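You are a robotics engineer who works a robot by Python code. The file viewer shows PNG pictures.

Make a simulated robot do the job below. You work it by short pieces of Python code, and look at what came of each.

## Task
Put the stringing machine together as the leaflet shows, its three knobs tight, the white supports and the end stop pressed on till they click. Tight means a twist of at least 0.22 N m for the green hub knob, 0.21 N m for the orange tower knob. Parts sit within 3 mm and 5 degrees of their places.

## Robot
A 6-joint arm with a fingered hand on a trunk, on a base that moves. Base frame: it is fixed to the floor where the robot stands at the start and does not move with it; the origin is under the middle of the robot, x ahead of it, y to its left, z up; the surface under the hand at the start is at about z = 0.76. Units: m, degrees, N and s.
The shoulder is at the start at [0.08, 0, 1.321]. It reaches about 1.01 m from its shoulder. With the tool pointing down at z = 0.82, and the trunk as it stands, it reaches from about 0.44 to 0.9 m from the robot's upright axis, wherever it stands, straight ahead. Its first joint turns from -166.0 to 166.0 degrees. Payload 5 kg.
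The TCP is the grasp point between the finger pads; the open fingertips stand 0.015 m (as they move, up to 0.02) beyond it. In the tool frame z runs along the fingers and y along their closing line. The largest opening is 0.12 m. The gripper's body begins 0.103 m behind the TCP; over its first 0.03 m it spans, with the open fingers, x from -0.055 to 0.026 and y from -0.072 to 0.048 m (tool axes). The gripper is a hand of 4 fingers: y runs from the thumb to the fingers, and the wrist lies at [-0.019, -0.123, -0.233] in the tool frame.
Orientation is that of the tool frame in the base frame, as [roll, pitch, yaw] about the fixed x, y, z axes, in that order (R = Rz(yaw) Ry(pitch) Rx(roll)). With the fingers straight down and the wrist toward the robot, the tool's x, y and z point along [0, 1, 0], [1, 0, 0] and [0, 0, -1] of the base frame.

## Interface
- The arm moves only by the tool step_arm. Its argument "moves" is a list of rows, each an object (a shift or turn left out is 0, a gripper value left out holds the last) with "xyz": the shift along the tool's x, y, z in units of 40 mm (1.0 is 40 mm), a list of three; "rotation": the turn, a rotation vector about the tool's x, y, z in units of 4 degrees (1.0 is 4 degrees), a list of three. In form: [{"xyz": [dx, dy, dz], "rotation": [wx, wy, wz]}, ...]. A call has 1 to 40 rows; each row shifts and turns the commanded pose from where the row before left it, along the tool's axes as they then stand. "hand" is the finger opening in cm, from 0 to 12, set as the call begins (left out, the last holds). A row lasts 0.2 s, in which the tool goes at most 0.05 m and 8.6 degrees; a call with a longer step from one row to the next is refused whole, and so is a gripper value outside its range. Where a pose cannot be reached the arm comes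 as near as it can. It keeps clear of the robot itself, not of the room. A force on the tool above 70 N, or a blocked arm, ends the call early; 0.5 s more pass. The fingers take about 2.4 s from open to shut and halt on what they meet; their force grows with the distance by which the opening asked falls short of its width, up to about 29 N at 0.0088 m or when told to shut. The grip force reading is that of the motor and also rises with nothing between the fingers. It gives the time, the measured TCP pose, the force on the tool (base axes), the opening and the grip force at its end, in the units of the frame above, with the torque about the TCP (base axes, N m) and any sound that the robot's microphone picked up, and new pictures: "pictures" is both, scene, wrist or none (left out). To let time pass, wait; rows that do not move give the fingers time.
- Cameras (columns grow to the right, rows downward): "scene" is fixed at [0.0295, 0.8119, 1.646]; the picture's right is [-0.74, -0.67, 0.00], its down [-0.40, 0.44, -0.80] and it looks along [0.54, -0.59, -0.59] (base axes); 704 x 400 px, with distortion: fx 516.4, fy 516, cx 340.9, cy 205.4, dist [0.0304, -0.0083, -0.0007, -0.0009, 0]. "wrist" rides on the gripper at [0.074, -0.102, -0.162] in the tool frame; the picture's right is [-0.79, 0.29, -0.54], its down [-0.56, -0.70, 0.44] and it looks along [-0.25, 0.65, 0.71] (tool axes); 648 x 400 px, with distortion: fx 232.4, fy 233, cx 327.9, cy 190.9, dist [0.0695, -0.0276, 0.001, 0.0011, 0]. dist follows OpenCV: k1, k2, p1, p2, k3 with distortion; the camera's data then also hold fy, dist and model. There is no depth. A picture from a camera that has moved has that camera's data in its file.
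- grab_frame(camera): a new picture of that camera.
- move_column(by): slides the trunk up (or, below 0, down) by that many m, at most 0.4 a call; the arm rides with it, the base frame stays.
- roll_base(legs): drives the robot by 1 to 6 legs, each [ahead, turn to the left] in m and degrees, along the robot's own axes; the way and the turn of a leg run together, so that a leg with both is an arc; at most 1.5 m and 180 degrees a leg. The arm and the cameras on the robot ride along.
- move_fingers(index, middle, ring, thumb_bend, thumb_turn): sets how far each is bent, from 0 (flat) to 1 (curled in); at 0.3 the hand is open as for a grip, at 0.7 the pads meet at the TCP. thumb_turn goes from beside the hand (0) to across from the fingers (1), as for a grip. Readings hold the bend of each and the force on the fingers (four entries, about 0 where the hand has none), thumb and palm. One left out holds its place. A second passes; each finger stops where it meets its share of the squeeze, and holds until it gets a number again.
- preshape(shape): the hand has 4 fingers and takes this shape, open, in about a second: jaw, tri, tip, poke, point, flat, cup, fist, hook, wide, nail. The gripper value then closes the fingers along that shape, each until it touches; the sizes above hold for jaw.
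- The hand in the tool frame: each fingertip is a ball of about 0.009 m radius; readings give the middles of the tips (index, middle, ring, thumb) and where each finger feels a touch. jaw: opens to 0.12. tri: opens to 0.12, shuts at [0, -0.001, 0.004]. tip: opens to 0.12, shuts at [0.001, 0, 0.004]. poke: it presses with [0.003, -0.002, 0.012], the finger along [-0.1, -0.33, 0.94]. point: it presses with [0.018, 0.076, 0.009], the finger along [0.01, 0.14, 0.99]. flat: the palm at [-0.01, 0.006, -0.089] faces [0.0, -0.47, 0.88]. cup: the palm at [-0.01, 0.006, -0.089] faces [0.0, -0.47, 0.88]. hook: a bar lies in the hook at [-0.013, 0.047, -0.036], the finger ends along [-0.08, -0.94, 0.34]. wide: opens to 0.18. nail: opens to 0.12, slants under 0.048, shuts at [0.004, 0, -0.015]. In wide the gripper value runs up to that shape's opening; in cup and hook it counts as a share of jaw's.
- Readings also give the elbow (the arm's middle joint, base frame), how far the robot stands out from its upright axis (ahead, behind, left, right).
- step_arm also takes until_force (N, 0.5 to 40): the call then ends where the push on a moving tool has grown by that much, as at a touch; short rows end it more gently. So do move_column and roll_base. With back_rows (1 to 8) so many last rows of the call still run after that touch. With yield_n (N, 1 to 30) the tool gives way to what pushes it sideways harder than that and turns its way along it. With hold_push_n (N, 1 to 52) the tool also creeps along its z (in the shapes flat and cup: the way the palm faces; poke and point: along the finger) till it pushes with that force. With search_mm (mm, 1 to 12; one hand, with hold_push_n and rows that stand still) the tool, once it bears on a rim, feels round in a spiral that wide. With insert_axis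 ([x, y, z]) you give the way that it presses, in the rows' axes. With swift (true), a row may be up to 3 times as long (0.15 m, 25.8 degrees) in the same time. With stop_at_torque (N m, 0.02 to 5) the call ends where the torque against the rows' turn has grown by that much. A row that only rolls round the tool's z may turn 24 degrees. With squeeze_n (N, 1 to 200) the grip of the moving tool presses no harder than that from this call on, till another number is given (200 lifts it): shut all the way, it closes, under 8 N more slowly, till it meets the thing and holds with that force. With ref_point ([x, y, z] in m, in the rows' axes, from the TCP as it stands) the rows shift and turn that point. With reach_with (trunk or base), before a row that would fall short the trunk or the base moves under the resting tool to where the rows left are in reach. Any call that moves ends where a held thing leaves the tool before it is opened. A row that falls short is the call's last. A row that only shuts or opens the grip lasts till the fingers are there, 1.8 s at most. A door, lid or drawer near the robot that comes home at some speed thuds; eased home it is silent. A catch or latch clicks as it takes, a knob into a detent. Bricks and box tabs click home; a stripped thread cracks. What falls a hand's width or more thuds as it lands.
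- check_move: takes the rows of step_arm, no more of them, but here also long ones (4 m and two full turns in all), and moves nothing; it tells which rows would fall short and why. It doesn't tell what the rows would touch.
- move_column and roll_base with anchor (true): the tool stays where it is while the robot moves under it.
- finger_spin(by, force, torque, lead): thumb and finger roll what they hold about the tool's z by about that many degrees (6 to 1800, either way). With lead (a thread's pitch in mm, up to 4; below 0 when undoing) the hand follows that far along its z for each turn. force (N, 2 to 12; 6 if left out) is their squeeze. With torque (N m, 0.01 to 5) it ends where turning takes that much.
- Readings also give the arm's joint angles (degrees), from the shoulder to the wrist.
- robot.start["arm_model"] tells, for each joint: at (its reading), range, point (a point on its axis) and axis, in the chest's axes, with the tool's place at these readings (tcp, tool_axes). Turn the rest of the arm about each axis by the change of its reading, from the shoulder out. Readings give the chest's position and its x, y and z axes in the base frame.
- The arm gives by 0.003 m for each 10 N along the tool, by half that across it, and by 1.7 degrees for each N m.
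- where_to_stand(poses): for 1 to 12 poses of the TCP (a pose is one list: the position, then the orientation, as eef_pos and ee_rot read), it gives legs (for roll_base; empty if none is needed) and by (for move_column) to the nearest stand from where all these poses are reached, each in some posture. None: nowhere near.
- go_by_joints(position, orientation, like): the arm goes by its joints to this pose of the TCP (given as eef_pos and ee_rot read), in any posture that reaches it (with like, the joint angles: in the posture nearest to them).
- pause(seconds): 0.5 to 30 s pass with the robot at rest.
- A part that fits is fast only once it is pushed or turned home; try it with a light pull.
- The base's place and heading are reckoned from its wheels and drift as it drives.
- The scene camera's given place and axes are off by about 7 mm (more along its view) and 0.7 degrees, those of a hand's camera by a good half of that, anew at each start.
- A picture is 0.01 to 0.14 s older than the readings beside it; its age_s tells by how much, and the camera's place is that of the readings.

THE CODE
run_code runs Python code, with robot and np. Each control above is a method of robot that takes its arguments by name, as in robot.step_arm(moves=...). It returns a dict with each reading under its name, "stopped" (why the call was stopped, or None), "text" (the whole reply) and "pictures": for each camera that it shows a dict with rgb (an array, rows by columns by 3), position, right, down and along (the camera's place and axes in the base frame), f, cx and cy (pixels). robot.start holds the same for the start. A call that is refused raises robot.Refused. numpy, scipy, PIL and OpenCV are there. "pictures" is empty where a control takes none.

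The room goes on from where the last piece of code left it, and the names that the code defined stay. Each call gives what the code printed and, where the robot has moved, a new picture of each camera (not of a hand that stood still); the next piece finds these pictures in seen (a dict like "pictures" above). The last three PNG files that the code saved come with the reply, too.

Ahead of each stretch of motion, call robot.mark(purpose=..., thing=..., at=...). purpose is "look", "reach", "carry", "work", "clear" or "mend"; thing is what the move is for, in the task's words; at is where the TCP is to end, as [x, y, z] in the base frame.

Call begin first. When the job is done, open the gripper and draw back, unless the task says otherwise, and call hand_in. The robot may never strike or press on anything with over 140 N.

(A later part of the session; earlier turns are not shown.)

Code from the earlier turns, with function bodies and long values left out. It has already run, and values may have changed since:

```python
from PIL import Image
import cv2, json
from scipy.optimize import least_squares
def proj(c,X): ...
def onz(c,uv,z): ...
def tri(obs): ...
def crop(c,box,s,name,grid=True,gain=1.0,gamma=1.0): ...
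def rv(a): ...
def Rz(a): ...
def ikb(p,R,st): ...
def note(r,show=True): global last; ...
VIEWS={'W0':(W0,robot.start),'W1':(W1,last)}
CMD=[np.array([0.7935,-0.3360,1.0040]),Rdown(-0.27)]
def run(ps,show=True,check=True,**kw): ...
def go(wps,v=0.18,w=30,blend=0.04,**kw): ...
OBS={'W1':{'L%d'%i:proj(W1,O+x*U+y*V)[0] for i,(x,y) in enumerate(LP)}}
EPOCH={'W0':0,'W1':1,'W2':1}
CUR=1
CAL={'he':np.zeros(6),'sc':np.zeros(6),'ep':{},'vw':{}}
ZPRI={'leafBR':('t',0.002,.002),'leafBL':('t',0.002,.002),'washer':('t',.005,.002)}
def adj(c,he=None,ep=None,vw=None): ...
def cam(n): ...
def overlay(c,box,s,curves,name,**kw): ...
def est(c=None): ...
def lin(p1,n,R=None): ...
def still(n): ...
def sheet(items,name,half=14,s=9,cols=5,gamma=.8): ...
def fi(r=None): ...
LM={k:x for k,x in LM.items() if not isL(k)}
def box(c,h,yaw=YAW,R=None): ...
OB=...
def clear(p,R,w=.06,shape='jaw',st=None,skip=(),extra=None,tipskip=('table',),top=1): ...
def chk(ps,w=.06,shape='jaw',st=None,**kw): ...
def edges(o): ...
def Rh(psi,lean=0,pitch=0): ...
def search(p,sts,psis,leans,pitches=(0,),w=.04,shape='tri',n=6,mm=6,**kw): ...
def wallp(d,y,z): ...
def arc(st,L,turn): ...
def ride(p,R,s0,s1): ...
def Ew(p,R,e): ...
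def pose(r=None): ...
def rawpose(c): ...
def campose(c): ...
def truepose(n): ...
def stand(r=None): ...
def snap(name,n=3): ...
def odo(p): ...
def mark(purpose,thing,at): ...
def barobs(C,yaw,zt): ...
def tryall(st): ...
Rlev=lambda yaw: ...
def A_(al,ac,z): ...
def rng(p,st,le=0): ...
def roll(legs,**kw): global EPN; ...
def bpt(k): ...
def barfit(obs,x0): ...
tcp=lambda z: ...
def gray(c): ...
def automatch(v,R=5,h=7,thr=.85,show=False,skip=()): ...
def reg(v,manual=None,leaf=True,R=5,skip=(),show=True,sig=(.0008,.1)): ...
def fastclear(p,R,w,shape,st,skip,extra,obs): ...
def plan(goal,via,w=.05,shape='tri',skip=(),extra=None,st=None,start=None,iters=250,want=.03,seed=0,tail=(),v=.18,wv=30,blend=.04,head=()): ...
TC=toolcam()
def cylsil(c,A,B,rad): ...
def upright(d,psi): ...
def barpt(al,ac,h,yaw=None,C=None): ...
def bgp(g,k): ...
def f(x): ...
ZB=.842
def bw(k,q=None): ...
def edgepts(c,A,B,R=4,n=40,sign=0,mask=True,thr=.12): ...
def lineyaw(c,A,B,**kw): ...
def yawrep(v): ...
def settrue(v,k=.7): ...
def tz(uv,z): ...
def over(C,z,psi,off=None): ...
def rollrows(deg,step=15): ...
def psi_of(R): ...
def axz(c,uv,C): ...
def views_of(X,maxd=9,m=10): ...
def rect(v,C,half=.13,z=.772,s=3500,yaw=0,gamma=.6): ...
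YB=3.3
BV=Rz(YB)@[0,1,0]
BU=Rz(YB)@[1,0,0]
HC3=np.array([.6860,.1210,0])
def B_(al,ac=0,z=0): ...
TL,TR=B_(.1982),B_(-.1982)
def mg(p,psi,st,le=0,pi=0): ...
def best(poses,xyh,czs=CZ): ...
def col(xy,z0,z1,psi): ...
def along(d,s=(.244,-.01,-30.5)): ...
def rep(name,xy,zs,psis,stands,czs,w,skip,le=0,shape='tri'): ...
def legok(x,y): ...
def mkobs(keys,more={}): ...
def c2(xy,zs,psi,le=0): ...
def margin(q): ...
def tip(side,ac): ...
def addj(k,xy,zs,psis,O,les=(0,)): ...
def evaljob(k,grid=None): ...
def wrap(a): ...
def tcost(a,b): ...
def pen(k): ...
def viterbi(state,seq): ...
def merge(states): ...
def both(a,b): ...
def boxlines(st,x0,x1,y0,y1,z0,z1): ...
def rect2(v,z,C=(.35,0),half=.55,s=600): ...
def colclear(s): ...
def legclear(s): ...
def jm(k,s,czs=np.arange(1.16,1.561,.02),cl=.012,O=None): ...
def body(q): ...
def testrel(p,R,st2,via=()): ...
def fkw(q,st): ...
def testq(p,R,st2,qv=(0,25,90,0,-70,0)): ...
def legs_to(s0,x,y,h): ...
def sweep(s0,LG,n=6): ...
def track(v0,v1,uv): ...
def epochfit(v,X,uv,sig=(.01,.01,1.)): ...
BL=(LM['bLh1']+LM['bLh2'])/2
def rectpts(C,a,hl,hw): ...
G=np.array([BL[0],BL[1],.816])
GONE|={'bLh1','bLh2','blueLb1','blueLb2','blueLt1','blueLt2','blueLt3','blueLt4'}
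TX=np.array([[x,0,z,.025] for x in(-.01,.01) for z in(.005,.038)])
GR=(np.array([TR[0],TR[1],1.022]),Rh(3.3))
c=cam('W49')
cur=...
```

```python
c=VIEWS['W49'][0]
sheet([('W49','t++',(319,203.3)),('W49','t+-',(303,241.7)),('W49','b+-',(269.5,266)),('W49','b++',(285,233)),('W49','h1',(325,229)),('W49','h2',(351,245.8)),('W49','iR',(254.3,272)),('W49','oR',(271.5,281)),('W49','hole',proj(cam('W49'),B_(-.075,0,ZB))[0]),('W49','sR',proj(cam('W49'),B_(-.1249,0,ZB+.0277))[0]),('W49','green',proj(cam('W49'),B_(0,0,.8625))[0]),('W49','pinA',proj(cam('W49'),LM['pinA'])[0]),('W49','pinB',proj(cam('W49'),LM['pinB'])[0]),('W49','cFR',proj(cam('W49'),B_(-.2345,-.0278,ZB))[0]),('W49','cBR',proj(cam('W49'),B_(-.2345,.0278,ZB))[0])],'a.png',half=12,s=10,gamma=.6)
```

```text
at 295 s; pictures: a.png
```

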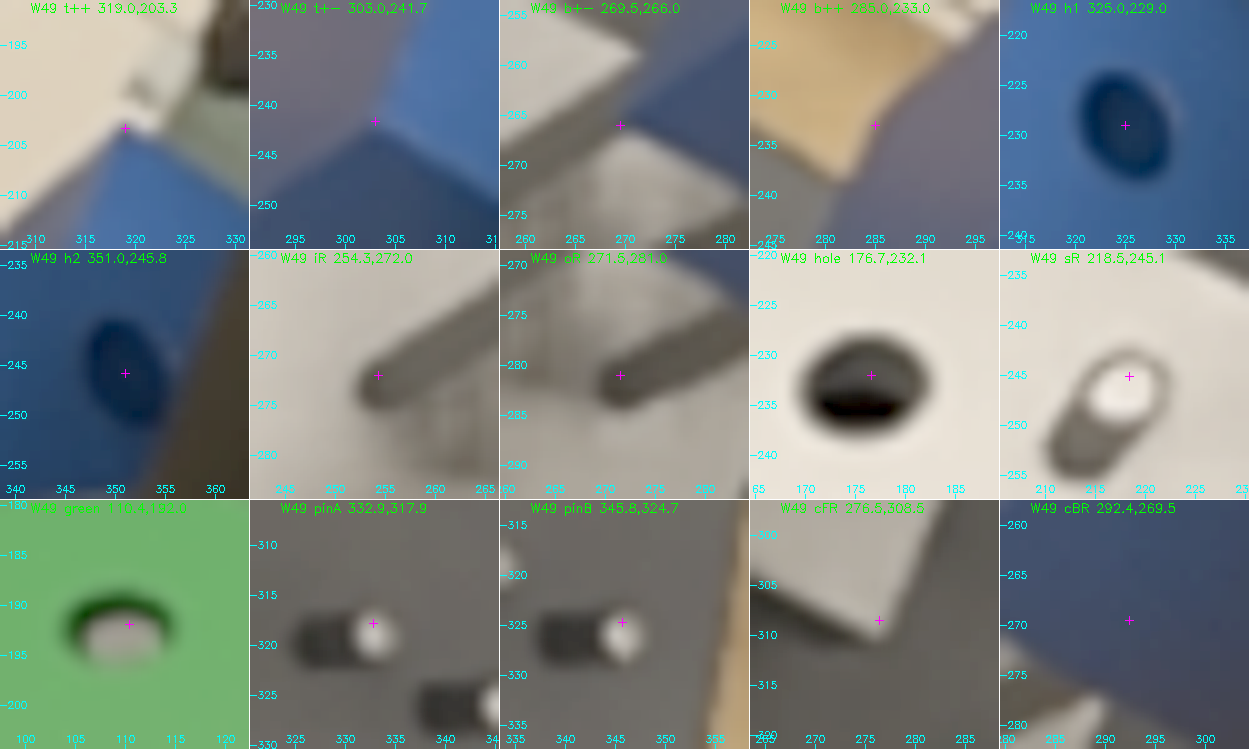

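```python
LM.update({'bHoleR':B_(-.075,0,ZB),'gTop':B_(0,0,.8625),'sRtop':B_(-.1249,0,ZB+.0277),'iRfoot':B_(-.1845,0,ZB),'oRfoot':B_(-.2119,0,ZB),'bcFR':B_(-.2345,-.0278,ZB)})
m49={'bHoleR':(176.0,233.0),'gTop':(109.5,192.8),'sRtop':(218.0,246.3),'iRfoot':(254.8,272.5),'oRfoot':(271.8,281.3),'bcFR':(276.4,310.5),'pinA':(333.0,319.0),'pinB':(345.8,326.0)}
def regloc(v,o,sig=(.002,.15),show=True):
    base=adj(VIEWS[v][0],CAL['he']); e=CAL['ep'].get(EPOCH[v]); ks=list(o); X=np.array([LM[k] for k in ks]); uv=np.array([o[k] for k in ks])
    f=lambda x:np.r_[((proj(adj(base,None,e,x),X)-uv)/.35).ravel(),x/np.r_[[sig[0]]*3,[np.radians(sig[1])]*3]]
    s=least_squares(f,np.zeros(6),loss='soft_l1',x_scale=.001); CAL['vw'][v]=s.x; OBS.setdefault(v,{}).update(o)
    if show: print('regloc',v,(s.x[:3]*1e3).round(1),np.degrees(s.x[3:]).round(2),{k:r.round(1).tolist() for k,r in zip(ks,proj(cam(v),X)-uv)})
regloc('W49',m49); print(truepose('W49')[0],est()[0],CMD[0])
def fitbody(pts,uv,x0=(0,0,0,0,0,0),c=None,sig=(.01,.01,.01,10,10,10),more=None):
    "pose of a held part in the tool frame: shift (m) and rotation vector (deg)"
    pts=np.array(pts,float); uv=np.array(uv,float); x0=np.array(x0,float)
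    T=lambda x:pts@rv(np.radians(x[3:])).T+x[:3]
    f=lambda x:np.r_[((proj(c or TC,T(x))-uv)/.35).ravel(),(x-x0)/sig,more(x) if more else []]
    s=least_squares(f,x0,x_scale=[.001]*3+[1]*3); sd=np.sqrt(np.diag(np.linalg.inv(s.jac.T@s.jac)))
    print('t mm',(s.x[:3]*1e3).round(1),'+-',(sd[:3]*1e3).round(1),'rot',s.x[3:].round(1),'+-',sd[3:].round(1),'res',(proj(c or TC,T(s.x))-uv).round(1).tolist()); return s.x[:3],rv(np.radians(s.x[3:]))
hl,hw,hh=.0265,.0199,.0694
TP_=[(hl,hw,0),(hl,-hw,0),(hl,-hw,hh),(hl,hw,hh),(.0135,0,0),(-.0135,0,0)]
# table view for comparison
fitbody(TP_,[(322.5,200),(306.5,240.5),(271,261.7),(288.5,227.5),(329,227),(355,244.3)])
t,Q=fitbody(TP_,[(319,203.0),(302.8,241.8),(269.3,266),(285,232.7),(325,229),(351.2,245.8)])
print('bottom centre',t+Q@[0,0,hh])
```

```text
regloc W49 [ 0.7 -0.2  0.4] [-0.   -0.   -0.07] {'bHoleR': [0.2, -0.0], 'gTop': [-0.0, -0.1], 'sRtop': [0.3, -0.1], 'iRfoot': [-0.6, 0.4], 'oRfoot': [-0.4, 0.6], 'bcFR': [0.1, -0.6], 'pinA': [0.0, 0.1], 'pinB': [0.2, -0.1]}
[ 0.6963 -0.0761  1.0203] [ 0.6956 -0.0758  1.02  ] [ 0.6974 -0.0769  1.022 ]
t mm [ -0.4  -0.1 -12.4] +- [0.4 0.5 0.8] rot [ 0.1  0.  -0.1] +- [0.3 0.3 0.4] res [[0.5, -0.2], [0.0, -0.1], [0.2, 0.4], [-0.1, -0.3], [-0.4, 0.2], [-0.3, -0.0]]
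t mm [-0.4  0.2 -6.8] +- [0.4 0.6 0.9] rot [ 2.7 -1.1  0.3] +- [0.3 0.3 0.4] res [[-0.0, -0.1], [0.4, -0.1], [-0.4, 0.6], [0.6, -0.5], [-0.2, 0.2], [-0.4, -0.0]]
bottom centre [-0.0017 -0.0031  0.0625]
at 295 s; pictures: none, as the robot has not moved
```

```python
def holdpose(Xw,Rw,t,Q,pb=(0,0,0)):
    "hand pose that puts body point pb at Xw with body axes Rw"
    R=Rw@Q.T; return np.array(Xw)-R@(t+Q@np.array(pb)),R
settrue('W49')
g=holdpose([TR[0],TR[1],.947],Rh(3.3),t,Q,(0,0,hh)); print(g[0],margin(ikb(*g,stand())))
r=go([g],v=.04,w=8,hand=2.0,squeeze_n=26); fi()
c=snap('W50'); print(truepose('W50')[0],CMD[0])
def predsheet(v,ks,body=None,name='a.png',**kw):
    it=[(v,k,proj(cam(v),LM[k])[0]) for k in ks]
    if body: it+=[(v,'b%d'%i,uv) for i,uv in enumerate(proj(TC,np.array(body[0])@body[2].T+body[1]))]
    sheet(it,name,**{**dict(half=12,s=10,gamma=.6),**kw})
predsheet('W50',list(m49),(TP_,t,Q))
```

```text
[ 0.6975 -0.0764  1.0096] 11.890599016905782
t 296.2 pos [0.691, -0.0767, 1.0096] rot [177.4, -1.2, 93.6] F [-0.4, -0.2, -4.0] T [-0.01, 0.01, 0.03] w 0.032 ff 25.5 q [92.8, -29.6, 0.0, 135.4, 33.8, -84.6, -55.3] stop None
{'touch': [[0.0111, 0.0193, 0.0048], [-0.0122, 0.0188, 0.0038], None, [0.0001, -0.0212, 0.0042]], "joints allow a turn about the tool's z of": [50.0, -40.0]}
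   meas-cmd mm [-1.9  1.5  0. ] deg [ 0.14  0.15 -0.02]
   tips [0.0111, 0.0248, 0.0051] [-0.0112, 0.0255, 0.0037] [-0.0001, -0.0273, 0.0026] forces [12.8, 11.2, 0.0, 0.0, 24.1, 0.0] bend [0.59, 0.59, 1.0, 0.58, 1.0]
[ 0.6982 -0.0745  1.0099] [ 0.6975 -0.0764  1.0096]
at 296 s; pictures: scene, wrist, a.png
```

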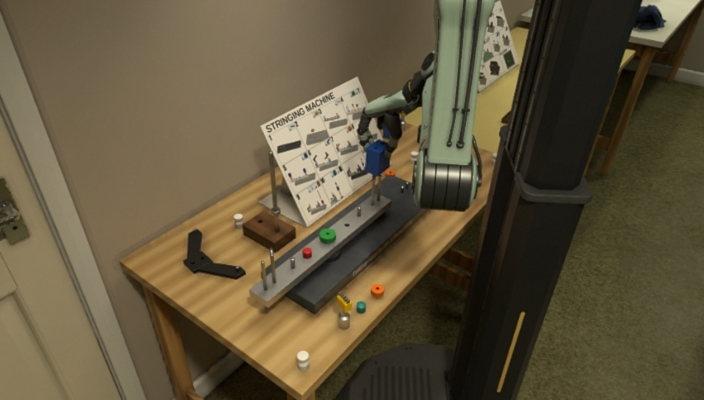

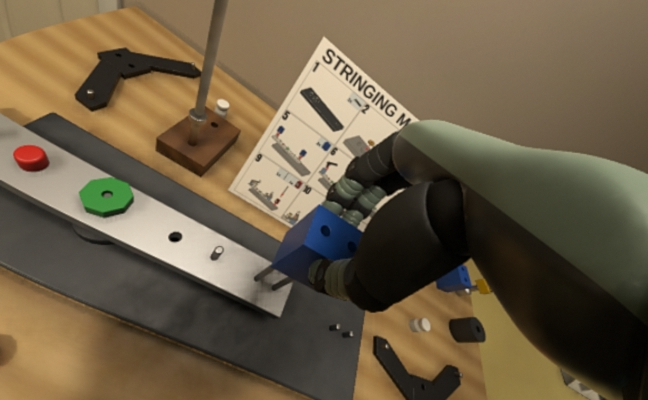

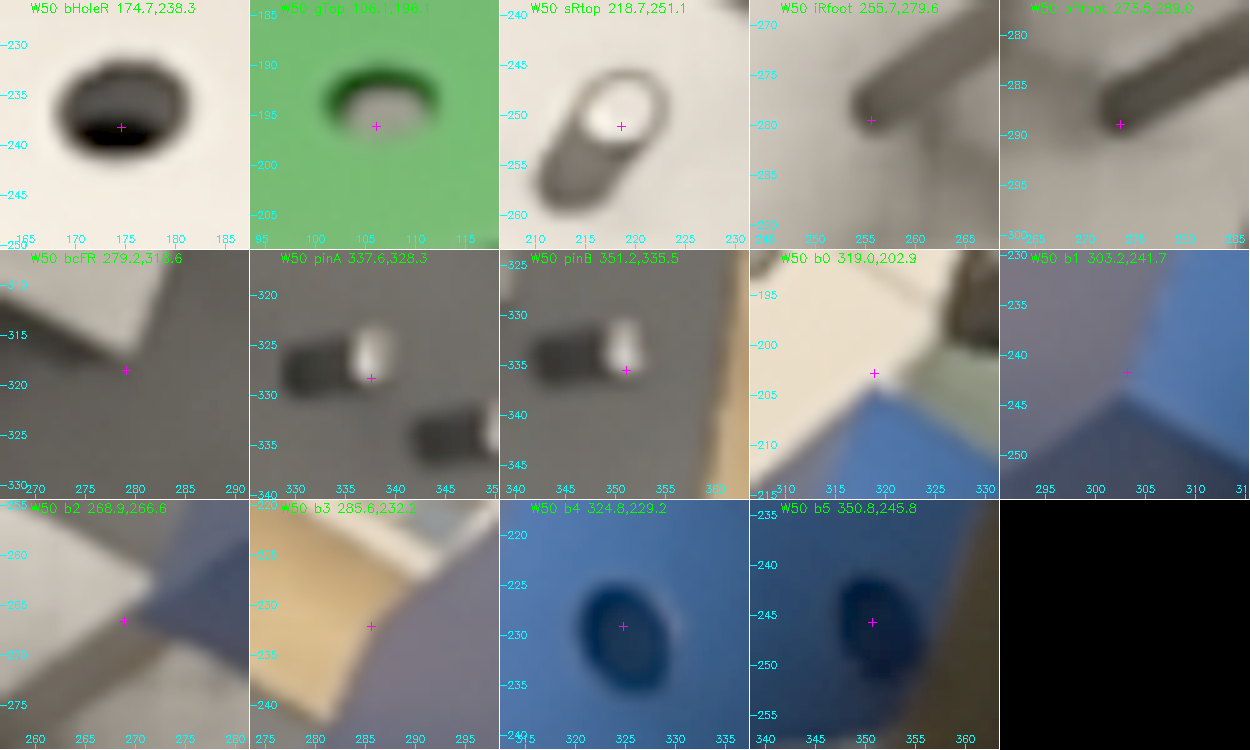

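```python
c=snap('W50')
def trackm(v0,v1,o,h=6,R=4,held=False):
    "match points of view v0 in view v1, starting from the predicted shift"
    G0,G1=gray(VIEWS[v0][0]),gray(VIEWS[v1][0]); out={}; s=4
    for k,uv in o.items():
        uv=np.array(uv,float); g=uv if held else uv+proj(cam(v1),LM[k])[0]-proj(cam(v0),LM[k])[0]
        def patch(G,c_,hh_):
            gx,gy=np.meshgrid(np.arange(-hh_*s,hh_*s+1)/s,np.arange(-hh_*s,hh_*s+1)/s); return cv2.remap(G,(gx+c_[0]).astype(np.float32),(gy+c_[1]).astype(np.float32),cv2.INTER_CUBIC)
        M=cv2.matchTemplate(patch(G1,g,h+R),patch(G0,uv,h),cv2.TM_CCOEFF_NORMED); j,i=np.unravel_index(M.argmax(),M.shape)
        if M[j,i]>.7 and 0<i<M.shape[1]-1 and 0<j<M.shape[0]-1: out[k]=g+np.array([i,j])/s-R
    return out
m50=trackm('W49','W50',m49); regloc('W50',m50); print(truepose('W50')[0],est()[0],CMD[0])
b49=dict(enumerate([(319,203.0),(302.8,241.8),(269.3,266),(285,232.7),(325,229),(351.2,245.8)]))
b50=trackm('W49','W50',b49,held=True); print(b50)
sheet([('W50',k,uv) for k,uv in m50.items()]+[('W50','b%d'%k,uv) for k,uv in b50.items()],'a.png',half=12,s=10,gamma=.6)
```

```text
regloc W50 [-1.5 -1.1 -0.3] [-0.    0.05 -0.05] {'bHoleR': [0.2, -0.1], 'gTop': [-0.1, -0.0], 'sRtop': [0.2, -0.0], 'iRfoot': [-0.5, 0.8], 'oRfoot': [0.2, 0.2], 'bcFR': [-0.1, -0.7], 'pinA': [-0.0, -0.0], 'pinB': [0.0, 0.1]}
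[ 0.6964 -0.0757  1.0095] [ 0.6971 -0.0747  1.0098] [ 0.6975 -0.0764  1.0096]
{0: array([318.25, 204.  ]), 1: array([303.05, 243.8 ]), 2: array([273.05, 268.  ]), 3: array([284.  , 235.45]), 4: array([325.  , 230.25]), 5: array([351.45, 246.3 ])}
at 296 s; pictures: a.png
```

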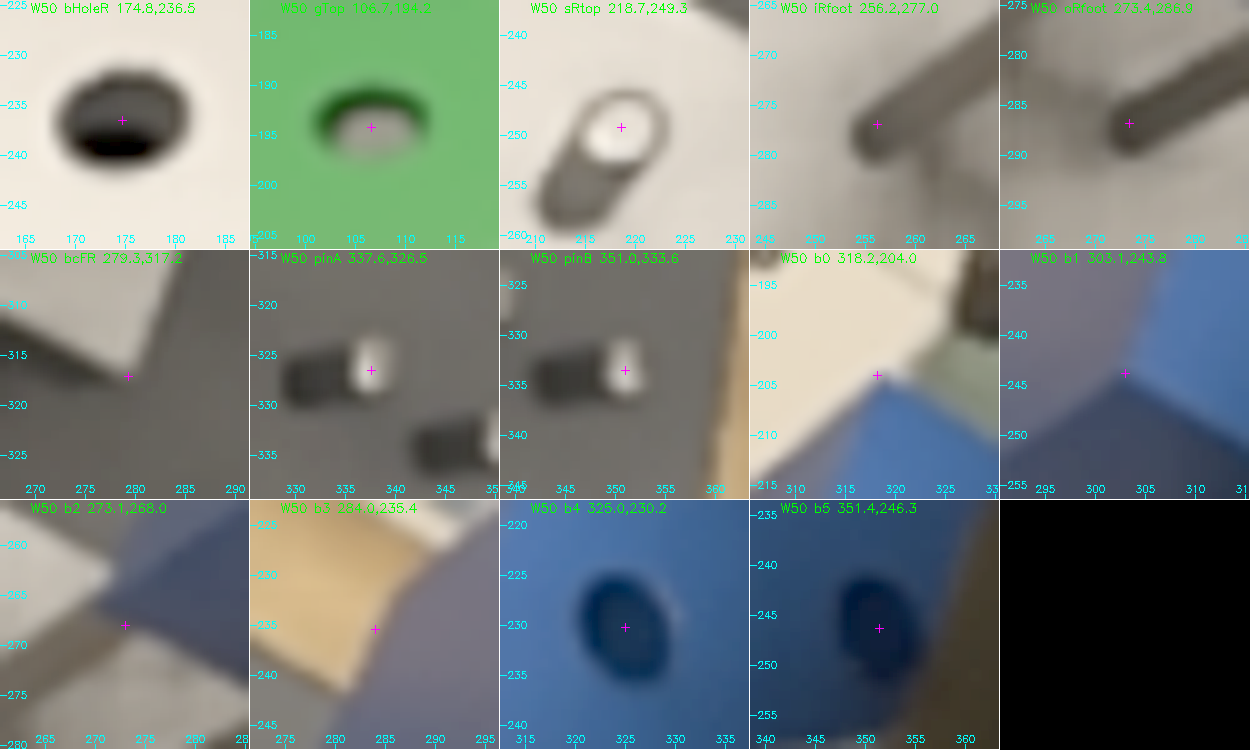

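```python
t,Q=fitbody(TP_,[(318.8,204.3),(303,243.6),(269.6,266.2),(285.3,233),(325,230.3),(351,246.5)])
p,R=truepose('W50')
def inbar(X): d=np.array(X)-HC3; return np.array([d@BV,d@BU,d[2]])
for nm,pb in(('inner bottom',(.0135,0,hh)),('outer bottom',(-.0135,0,hh)),('inner top',(.0135,0,0))): print(nm,inbar(p+R@(t+Q@np.array(pb))).round(4))
c=snap('tmp'); print(np.abs(c['rgb'].astype(int)-VIEWS['W50'][0]['rgb']).mean(), {k:v for k,v in c.items() if k not in('rgb',)})
```

```text
t mm [-1.4  0.3 -5.2] +- [0.4 0.6 0.9] rot [ 2.1 -0.8 -0.4] +- [0.3 0.3 0.4] res [[0.1, -0.2], [0.4, -0.2], [-0.2, 0.7], [0.5, -0.7], [-0.3, 0.1], [-0.5, 0.1]]
inner bottom [-0.1848 -0.0003  0.9453]
outer bottom [-0.2118 -0.      0.9452]
inner top [-0.185  -0.0009  1.0147]
4.5985609567901236 {'position': array([ 0.5799, -0.0122,  1.1683]), 'right': array([ 0.3129, -0.7811,  0.5402]), 'down': array([-0.6431, -0.5928, -0.4847]), 'along': array([ 0.6988, -0.1958, -0.6879]), 'f': 232.4, 'cx': 327.9, 'cy': 190.9, 'fy': 233.0, 'dist': array([ 0.0695, -0.0276,  0.001 ,  0.0011,  0.    ]), 'model': 'radial', 'age_s': 0.037, 'cmd': (array([ 0.6975, -0.0764,  1.0096]), array([[-0.0624,  0.997 ,  0.0466],
       [ 0.9979,  0.0615,  0.0213],
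       [ 0.0183,  0.0479, -0.9987]])), 'r': {'stopped': None, 'text': "t: 296.2\neef_pos: [0.691, -0.0767, 1.0096]\nee_rot: [177.4, -1.2, 93.6]\nwrist_force: [-0.4, -0.2, -4.0]\nwrist_torque: [-0.01, 0.01, 0.03]\nwidth: 0.032\nfinger_force: 25.5\nshape: tri\nbend: [0.59, 0.59, 1.0, 0.58, 1.0]\nfinger forces: [12.8, 11.2, 0.0, 0.0, 24.1, 0.0]\nfingertips: [[0.0111, 0.0248, 0.0051], [-0.0112, 0.0255, 0.0037], [-0.0333, -0.0048, -0.0787], [-0.0001, -0.0273, 0.0026]]\ntouch: [[0.0111, 0.0193, 0.0048], [-0.0122, 0.0188, 0.0038], -, [0.0001, -0.0212, 0.0042]]\njoint angles: [92.8, -29.6, 0.0, 135.4, 33.8, -84.6, -55.3]\nelbow: [0.3673, 0.1666, 1.1837]\njoints allow a turn about the tool's z of: [50.0, -40.0]\ntrunk travel left (down, up): [-0.834, 0.006]\nrobot x, y, heading: [0.4006, -0.0181, 37.6]\nstands out: [0.296, 0.296, 0.338, 0.338]\nchest position: [0.4007, -0.0174, 1.5549]\nchest axes: [[0.7928, 0.6094, -0.0001], [-0.6094, 0.7928, 0.0001], [0.0001, 0.0, 1.0]]", 't': 296.2, 'eef_pos': [0.691, -0.0767, 1.0096], 'ee_rot': [177.4, -1.2, 93.6], 'wrist_force': [-0.4, -0.2, -4.0], 'wrist_torque': [-0.01, 0.01, 0.03], 'width': 0.032, 'finger_force': 25.5, 'shape': 'tri', 'bend': [0.59, 0.59, 1.0, 0.58, 1.0], 'finger forces': [12.8, 11.2, 0.0, 0.0, 24.1, 0.0], 'fingertips': [[0.0111, 0.0248, 0.0051], [-0.0112, 0.0255, 0.0037], [-0.0333, -0.0048, -0.0787], [-0.0001, -0.0273, 0.0026]], 'touch': [[0.0111, 0.0193, 0.0048], [-0.0122, 0.0188, 0.0038], None, [0.0001, -0.0212, 0.0042]], 'joint angles': [92.8, -29.6, 0.0, 135.4, 33.8, -84.6, -55.3], 'elbow': [0.3673, 0.1666, 1.1837], "joints allow a turn about the tool's z of": [50.0, -40.0], 'trunk travel left (down, up)': [-0.834, 0.006], 'robot x, y, heading': [0.4006, -0.0181, 37.6], 'stands out': [0.296, 0.296, 0.338, 0.338], 'chest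 position': [0.4007, -0.0174, 1.5549], 'chest axes': [[0.7928, 0.6094, -0.0001], [-0.6094, 0.7928, 0.0001], [0.0001, 0.0, 1.0]]}, 'ep': 5}
at 296 s; pictures: none, as the robot has not moved
```

```python
p0=CMD[0].copy()
r=run(lin(p0+[0,0,-.106],24),until_force=4); fi(); print(est()[0], est()[0]-p0)
```

```text
t 301.3 pos [0.6921, -0.0787, 0.9053] rot [177.4, -0.9, 93.6] F [-0.1, 0.4, -0.7] T [-0.01, 0.06, -0.02] w 0.0318 ff 26.0 q [92.7, -29.6, 0.0, 117.7, 36.0, -69.9, -65.6] stop None
{'touch': [[0.0117, 0.0183, 0.0055], [-0.0102, 0.0184, 0.0032], None, [0.0009, -0.0212, 0.0041]], "joints allow a turn about the tool's z of": [30.0, -70.0]}
   meas-cmd mm [-0.8 -0.5  1.7] deg [-0.16  0.13 -0.02]
   tips [0.0116, 0.0244, 0.0054] [-0.0118, 0.0244, 0.0048] [0.0013, -0.0273, 0.0031] forces [13.9, 11.5, 0.0, 0.1, 25.3, 0.1] bend [0.59, 0.59, 1.0, 0.58, 1.0]
[ 0.6966 -0.0759  0.9051] [-0.0009  0.0004 -0.1045]
at 301 s; pictures: scene, wrist
```

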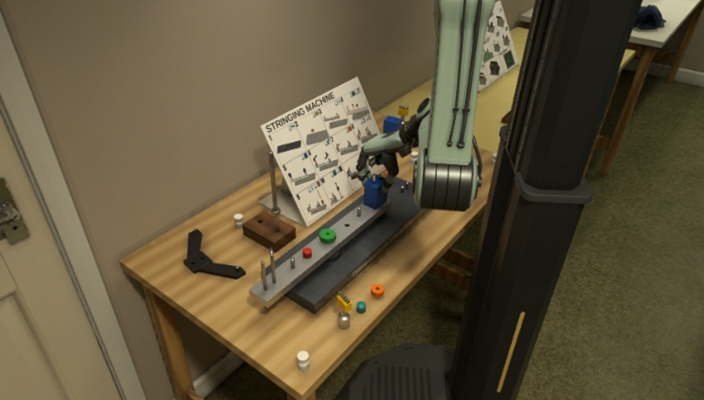

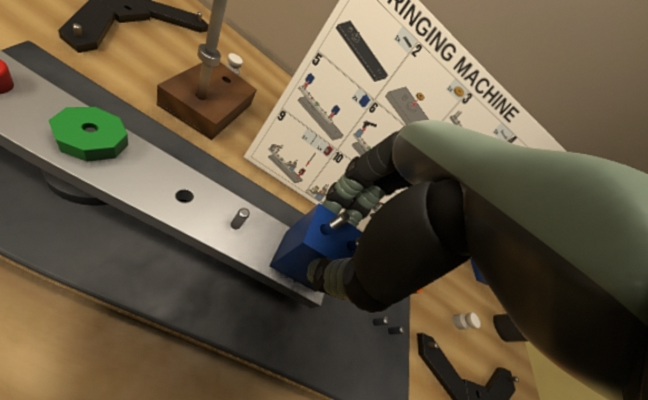

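```python
c=snap('W51'); reg('W51')
OB['twR']=box([TR[0],TR[1],.877],[.02,.0265,.035],YB)
print(onz(cam('W23'),(372.3,127.8),.8294))
BR=np.array([.974,-.516,.8294])
for v in('W23','W49'):
    print(v,proj(cam(v),BR))
s=stand()
for cz in(1.22,1.26,1.28,1.3,1.32,1.34): print(cz,[ (round(m),c) for c,m in [clear([BR[0],BR[1],z],Rh(13.5),.066,'tri',(*s[:3],cz),skip=('blueR',)) for z in(.808,.86)]],ikb([BR[0],BR[1],.808],Rh(13.5),(*s[:3],cz)))
Image.fromarray(np.hstack([rect('W23',BR,z=.8294,half=.09,s=3600),rect('W49',BR,z=.8294,half=.09,s=3600)])).save('c.png')
```

```text
reg W51 ['leafBL', 'rodfoot', 'aLp1', 'blkFL', 'blkFR', 'baseBL', 'wBL', 'bHoleR', 'gTop', 'sRtop'] 13 rms 0.73 corr mm [ 1.5 -2.7  0.7] [ 0.27  0.36 -0.08]
[ 0.9884 -0.5143  0.8294]
W23 [[371.8976 132.195 ]]
W49 [[458.5933 267.4306]]
1.22 [(21, (0.006, 'clampR', 'curl')), (26, (0.044, 'clampR', 'tip'))] [ 94.3179  59.7845  35.3953  34.8465 -82.5501 -71.0353]
1.26 [(11, (0.006, 'clampR', 'curl')), (23, (0.044, 'clampR', 'tip'))] [ 94.3179  61.5362  24.9799  35.821  -75.4776 -76.1368]
1.28 [(-99, (0.006, 'clampR', 'curl')), (20, (0.044, 'clampR', 'tip'))] None
1.3 [(-99, (0.006, 'clampR', 'curl')), (15, (0.044, 'clampR', 'tip'))] None
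1.32 [(-99, (0.006, 'clampR', 'curl')), (7, (0.044, 'clampR', 'tip'))] None
1.34 [(-99, (0.006, 'clampR', 'curl')), (-99, (0.044, 'clampR', 'tip'))] None
at 301 s; pictures: c.png
```

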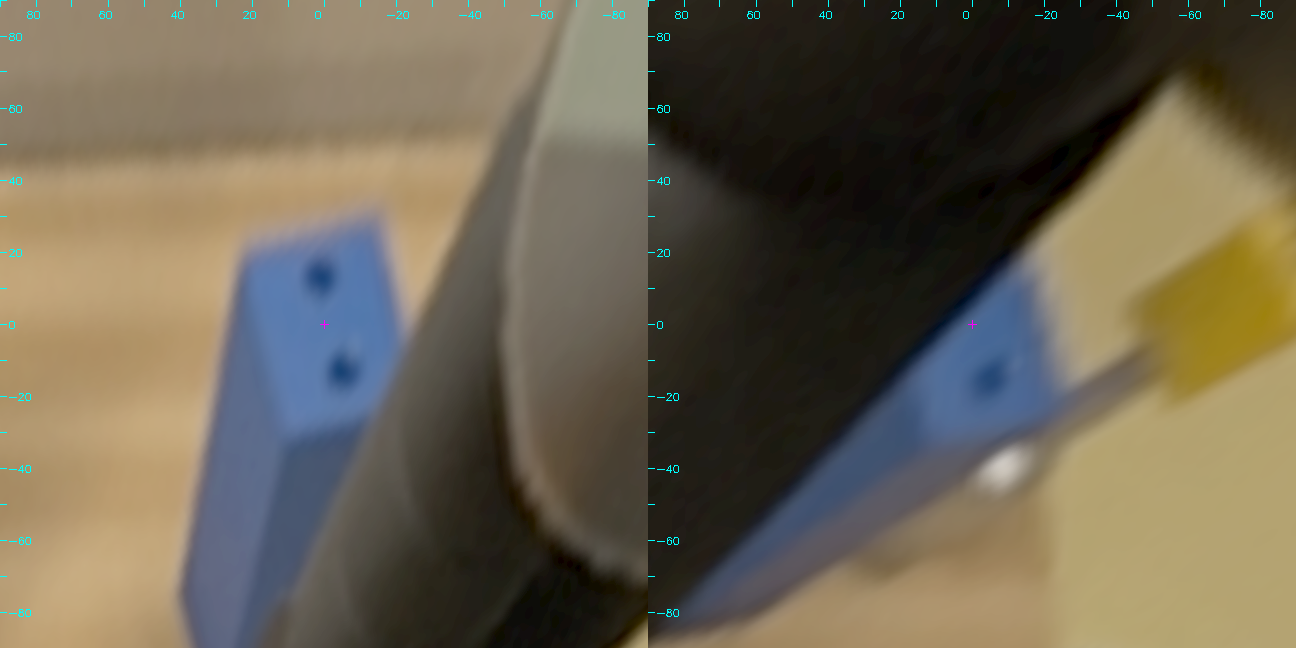

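```python
BR=np.array([.9738,-.518,.8294]); s=stand()
for p in([.9,-.47,.98],[.92,-.49,.99],[.86,-.45,.95],[.94,-.5,1.02],[.84,-.46,.92]):
    for psi in(13,-5):
        r=[clear(p,Rh(psi),.066,'tri',(*s[:3],cz)) for cz in(1.555,1.48,1.4,1.32,1.25)]; print(p,psi,[round(m) for _,m in r],min(c for c,_ in r))
```

```text
[0.9, -0.47, 0.98] 13 [31, 27, 18, 10, 4] (0.085, 'leaflet', 'tip')
[0.9, -0.47, 0.98] -5 [30, 30, 23, 14, 7] (0.096, 'leaflet', 'tip')
[0.92, -0.49, 0.99] 13 [17, 30, 21, 13, 7] (0.1, 'leaflet', 'fing')
[0.92, -0.49, 0.99] -5 [37, 35, 25, 17, 10] (0.114, 'leaflet', 'tip')
[0.86, -0.45, 0.95] 13 [28, 25, 16, 7, 1] (0.075, 'leaflet', 'tip')
[0.86, -0.45, 0.95] -5 [18, 18, 22, 13, 5] (0.082, 'twR', 'upper')
[0.94, -0.5, 1.02] 13 [13, 30, 21, 13, 8] (0.112, 'leaflet', 'fing')
[0.94, -0.5, 1.02] -5 [36, 34, 25, 17, 11] (0.125, 'leaflet', 'tip')
[0.84, -0.46, 0.92] 13 [29, 25, 18, 9, 2] (0.084, 'leaflet', 'tip')
[0.84, -0.46, 0.92] -5 [17, 16, 19, 15, 7] (0.081, 'twR', 'upper')
at 301 s; pictures: none, as the robot has not moved
```

```python
CMD[0],CMD[1]=est()
P1=(np.array([.93,-.495,.99]),Rh(0))
ps=plan(P1,[([.74,-.16,1.0],Rh(0)),([.80,-.36,1.0],Rh(0))],w=.066,shape='tri',head=[(CMD[0]+[0,-.003,.06],Rh(3.3))],iters=300,v=.2,wv=30,skip=('twR','boR','biR'),want=.04)
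chk(ps,.066,'tri'); print([round(margin(ikb(p,R,stand()))) for p,R in ps])
```

```text
via [[0.76, -0.192, 0.971], [0.857, -0.365, 0.981]]
rows 16 min joint margin 9 at 8 [(0.043, 'leaflet', 'fing', 11), (0.057, 'bar', 'tip', 0), (0.071, 'bsR', 'tip', 0), (0.09, 'prop2', 'tip', 9)]
rows 16 min joint margin 9 at 8 [(0.012, 'twR', 'tip', 0), (0.028, 'biR', 'tip', 0), (0.028, 'boR', 'tip', 0), (0.043, 'leaflet', 'fing', 11)]
[18, 17, 15, 15, 15, 14, 11, 10, 9, 13, 22, 28, 33, 38, 31, 29]
at 301 s; pictures: none, as the robot has not moved
```

```python
mark('clear','blue tower',CMD[0]+[0,0,.06])
r=run(still(3),hand=6.6); fi()
mark('reach','blue tower',[BR[0],BR[1],.814])
r=run(ps)
c=snap('W52'); reg('W52'); crop(c,(0,0,648,400),2,'a.png')
r=note(robot.move_column(by=-.305,anchor=True)); CMD[0],CMD[1]=est(); print(stand(),CMD[0])
c=snap('W53'); reg('W53')
```

```text
t 303.3 pos [0.693, -0.0774, 0.904] rot [177.4, -0.9, 93.6] F [0.0, -0.2, 0.2] T [0.02, 0.01, 0.02] w 0.0654 ff 0.1 q [92.7, -29.6, 0.0, 117.6, 36.0, -69.8, -65.7] stop None
{'mean force': [0.11, 0.19, 0.25], "joints allow a turn about the tool's z of": [30.0, -70.0]}
   meas-cmd mm [ 0.9  0.4 -1.1] deg [-0.08 -0.03 -0.03]
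   tips [0.0111, 0.0422, 0.0053] [-0.011, 0.0424, 0.0041] [0.0002, -0.0436, 0.0038] forces [0.0, 0.1, 0.0, 0.1, 0.1, 0.0] bend [0.48, 0.48, 0.95, 0.49, 1.0]
t 306.9 pos [0.9266, -0.4966, 0.9898] rot [179.7, -0.3, 89.9] F [-0.2, 0.4, 0.4] T [0.03, -0.03, -0.01] w 0.0654 ff 0.1 q [95.8, 43.7, 0.0, 42.1, 33.8, -68.0, -66.1] stop None
{"joints allow a turn about the tool's z of": [120.0, -10.0]}
   meas-cmd mm [ 0.8  0.1 -0.2] deg [ 0.3  -0.3  -0.15]
reg W52 ['leafBR', 'or1'] 0 rms 1.18 corr mm [0.4 0.3 0.5] [ 0.05 -0.05  0.01]
t 311.9 pos [0.9255, -0.4979, 0.9911] rot [179.6, -0.2, 89.9] F [0.2, -0.6, 0.4] T [0.01, -0.01, -0.01] w 0.0654 ff 0.1 q [95.8, 54.3, 0.0, 73.8, 32.1, -103.9, -43.5] stop None
(0.40471117062655165, -0.016209742681411246, 37.49743957038841, 1.2505) [ 0.9307 -0.4962  0.9905]
reg W53 ['leafBR'] 0 rms 0.14 corr mm [ 0.4 -0.4 -0. ] [-0.04 -0.04 -0.01]
at 312 s; pictures: scene, wrist, a.png
```

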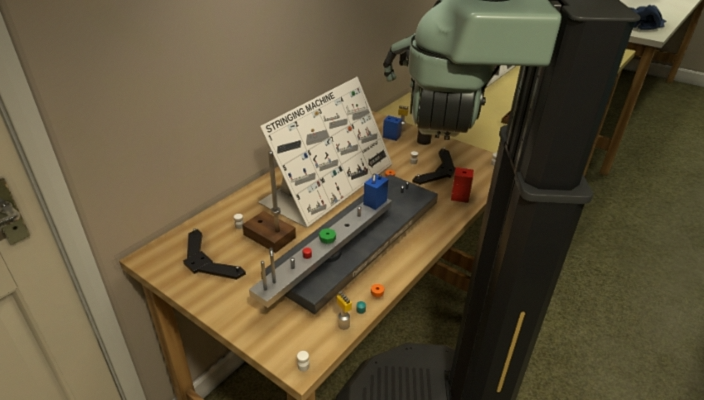

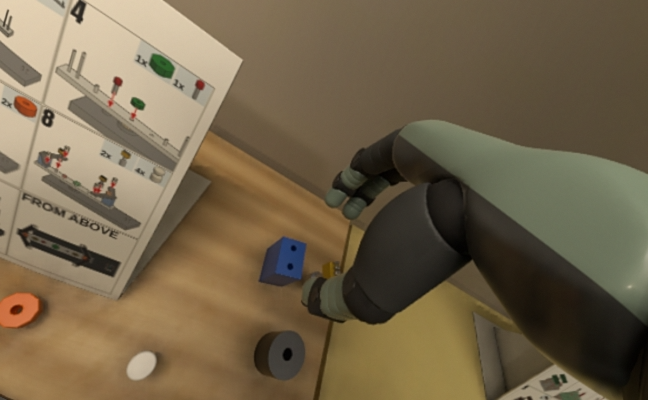

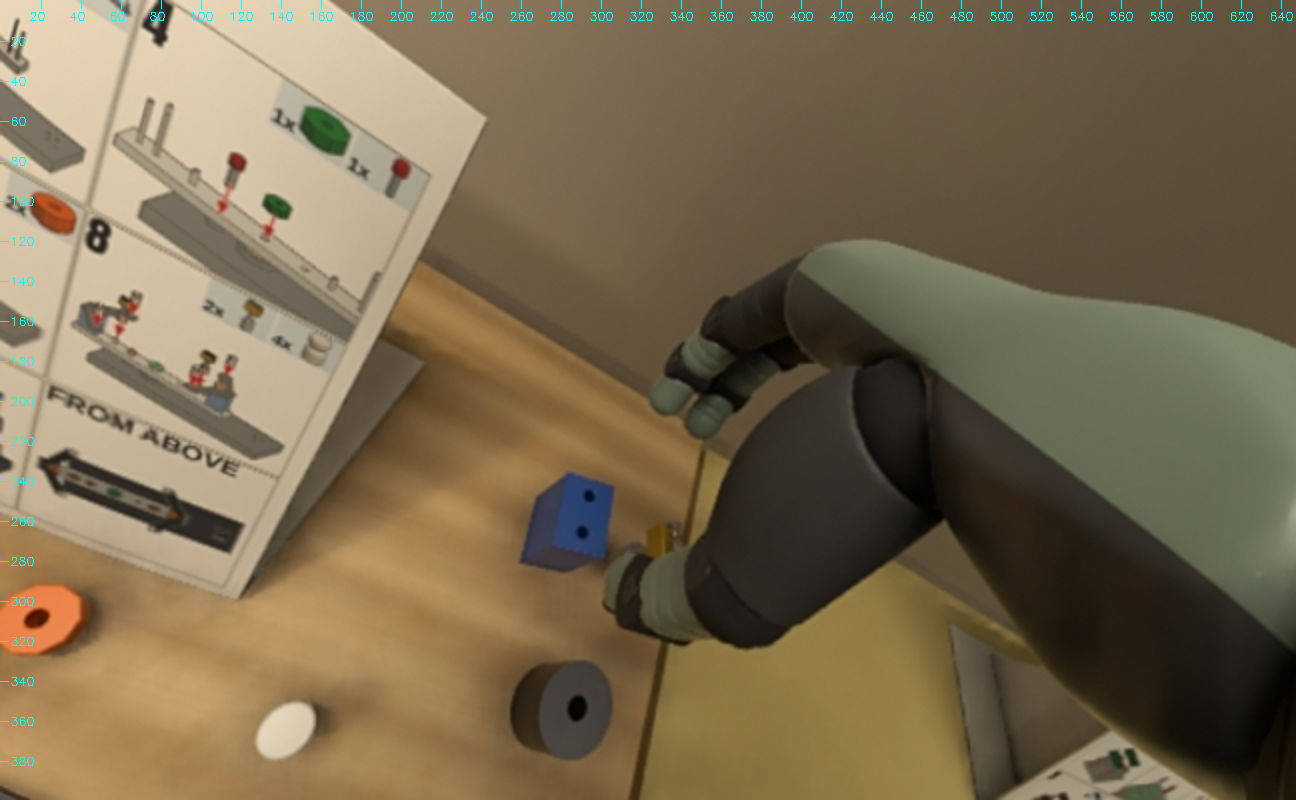

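```python
LM['bRh1']=BR+Rz(13.5)@[.0135,0,0]; LM['bRh2']=BR-Rz(13.5)@[.0135,0,0]; LM['wtop']=np.array([.866,-.564,.817])
ks=['leafBR','leafTR','or1','wB','bRh1','bRh2','wtop']
sheet([(v,k,proj(cam(v),LM[k])[0]) for v in('W52','W53') for k in ks],'a.png',half=16,s=5.6,cols=7,gamma=.7)
```

```text
at 312 s; pictures: a.png
```

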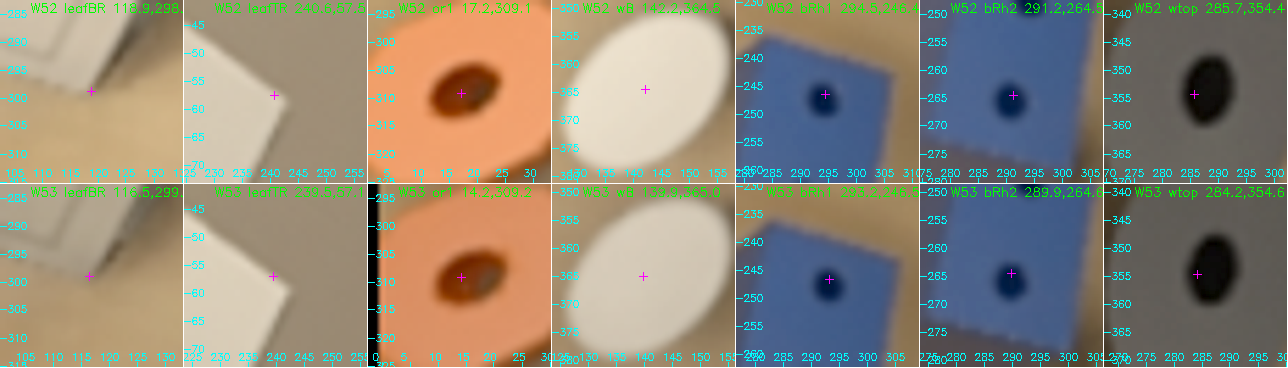

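```python
def blob(v,uv,h=9,dark=True,frac=.5,ch=None):
    "centroid of the dark (or bright) spot near uv"
    im=VIEWS[v][0]['rgb'].astype(np.float32) if isinstance(v,str) else v['rgb'].astype(np.float32); G=im.mean(2) if ch is None else im[...,ch]; s=4
    gx,gy=np.meshgrid(np.arange(-h*s,h*s+1)/s+uv[0],np.arange(-h*s,h*s+1)/s+uv[1]); P=cv2.remap(G,gx.astype(np.float32),gy.astype(np.float32),cv2.INTER_CUBIC)
    if not dark: P=-P
    ring=np.r_[P[0],P[-1],P[:,0],P[:,-1]]; c0=h*s; lo=np.percentile(P[c0-2*s:c0+2*s,c0-2*s:c0+2*s],30); thr=lo+frac*(np.median(ring)-lo)
    n,lab=cv2.connectedComponents((P<thr).astype(np.uint8)); sub=lab[c0-2*s:c0+2*s,c0-2*s:c0+2*s]; k=np.bincount(sub[sub>0]).argmax(); M=lab==k
    return np.array([gx[M].mean(),gy[M].mean()])
OBS['W52']={'leafBR':(116.8,299.2),'leafTR':(243,58.2),'or1':blob('W52',(18,308.5),11,ch=0),'wB':blob('W52',(142.3,364.3),20,False),'bRh1':blob('W52',(294.2,247.6),6),'bRh2':blob('W52',(290.6,265.6),6),'wtop':blob('W52',(288,353.7),10)}
OBS['W53']={'leafBR':(116.6,299.8),'leafTR':(242.8,59),'or1':blob('W53',(16.5,309.2),11,ch=0),'wB':blob('W53',(141,364.7),20,False),'bRh1':blob('W53',(293.3,247.8),6),'bRh2':blob('W53',(289.7,265.9),6),'wtop':blob('W53',(287,354),10)}
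print(OBS['W52'],OBS['W53'])
OBS['W23'].update({'bRh1':blob('W23',proj(cam('W23'),LM['bRh1'])[0],4),'bRh2':blob('W23',proj(cam('W23'),LM['bRh2'])[0],4)})
OBS['W49'].update({'bRh2':blob('W49',(460,274),4),'wtop':blob('W49',(470,322),4),'armh1':blob('W49',(414,375.5),4)})
LM['wtop']=tri([(cam(v),OBS[v]['wtop']) for v in('W49','W52','W53')])[0]; print(LM['wtop'])
sheet([(v,k,OBS[v][k]) for v,k in(('W23','bRh1'),('W23','bRh2'),('W49','bRh2'),('W49','wtop'),('W49','armh1'))],'a.png',half=12,s=10)
CAL0={k:(dict(v) if isinstance(v,dict) else v.copy()) for k,v in CAL.items()}; LM0=dict(LM)
print(ZPRI,CUR,[v for v in OBS])
```

```text
{'leafBR': (116.8, 299.2), 'leafTR': (243, 58.2), 'or1': array([ 17.8958, 308.81  ]), 'wB': array([142.0161, 364.8712]), 'bRh1': array([294.1744, 247.6177]), 'bRh2': array([290.7581, 265.7463]), 'wtop': array([288.1687, 353.651 ])} {'leafBR': (116.6, 299.8), 'leafTR': (242.8, 59), 'or1': array([ 16.0834, 309.2828]), 'wB': array([140.7154, 365.3413]), 'bRh1': array([293.1598, 247.8081]), 'bRh2': array([289.7982, 266.1143]), 'wtop': array([287.0352, 353.8967])}
[ 0.8678 -0.5682  0.8147]
{'leafBR': ('a', 0.7625, 0.002), 'leafBL': ('t', 0.002, 0.002), 'washer': ('a', 0.768, 0.0007), 'blueLb1': ('a', 0.7603, 0.001), 'blueLb2': ('a', 0.7603, 0.001)} 1 ['W1', 'W2', 'W0', 'S0', 'W3', 'W4', 'W9', 'W11', 'W12', 'W16', 'W17', 'W23', 'W24', 'W27', 'W28', 'W29', 'W30', 'W31', 'W32', 'W33', 'W34', 'W35', 'W36', 'W37', 'W39', 'W40', 'W38', 'W41', 'W43', 'W44', 'W45', 'W47', 'W48', 'W49', 'W50', 'W51', 'W52', 'W53']
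at 312 s; pictures: a.png
```

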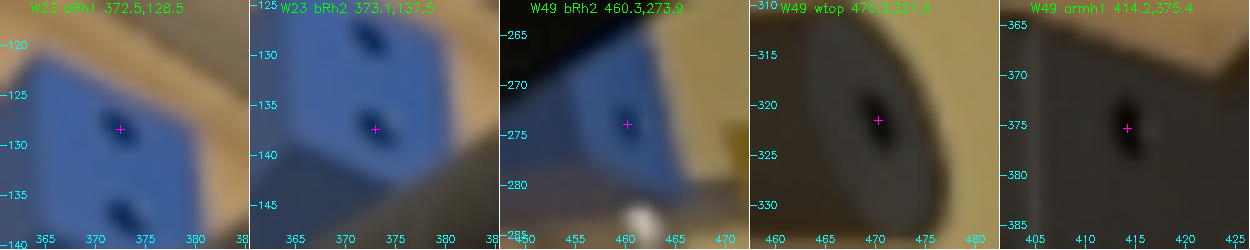

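```python
for v in('W45','W46'):
    o=OBS.setdefault(v,{}); c=cam(v)
    for k,h in(('aLh1',11),('aLh2',11),('bLh1',6),('bLh2',6)): o[k]=blob(v,proj(c,LM[k])[0],h)
    o['wBL']=blob(v,proj(c,LM['wBL'])[0],13,False,frac=.35)
    o['or1']=blob(v,proj(c,LM['or1'])[0],3,ch=0)
OBS['W47'].update({'bLh1':blob('W47',(304.3,242.5),7,ch=1),'bLh2':blob('W47',(328,257),7,ch=1)})
OBS['W43']['gTop']=blob('W43',(334.5,238.8),7,ch=1); OBS['W44']['gTop']=blob('W44',proj(cam('W44'),LM['gTop'])[0],7,ch=1)
for v in('W43','W44'): OBS[v]['bHoleR']=blob(v,proj(cam(v),LM['bHoleR'])[0],14) if v=='W43' else None
OBS['W44'].pop('bHoleR')
sheet([(v,k,OBS[v][k]) for v in('W45','W46') for k in('aLh1','aLh2','wBL','or1')]+[('W47',k,OBS['W47'][k]) for k in('bLh1','bLh2')]+[('W43','g',OBS['W43']['gTop']),('W44','g',OBS['W44']['gTop']),('W43','h',OBS['W43']['bHoleR'])],'a.png',half=12,s=7,cols=7)
```

```text
at 312 s; pictures: a.png
```

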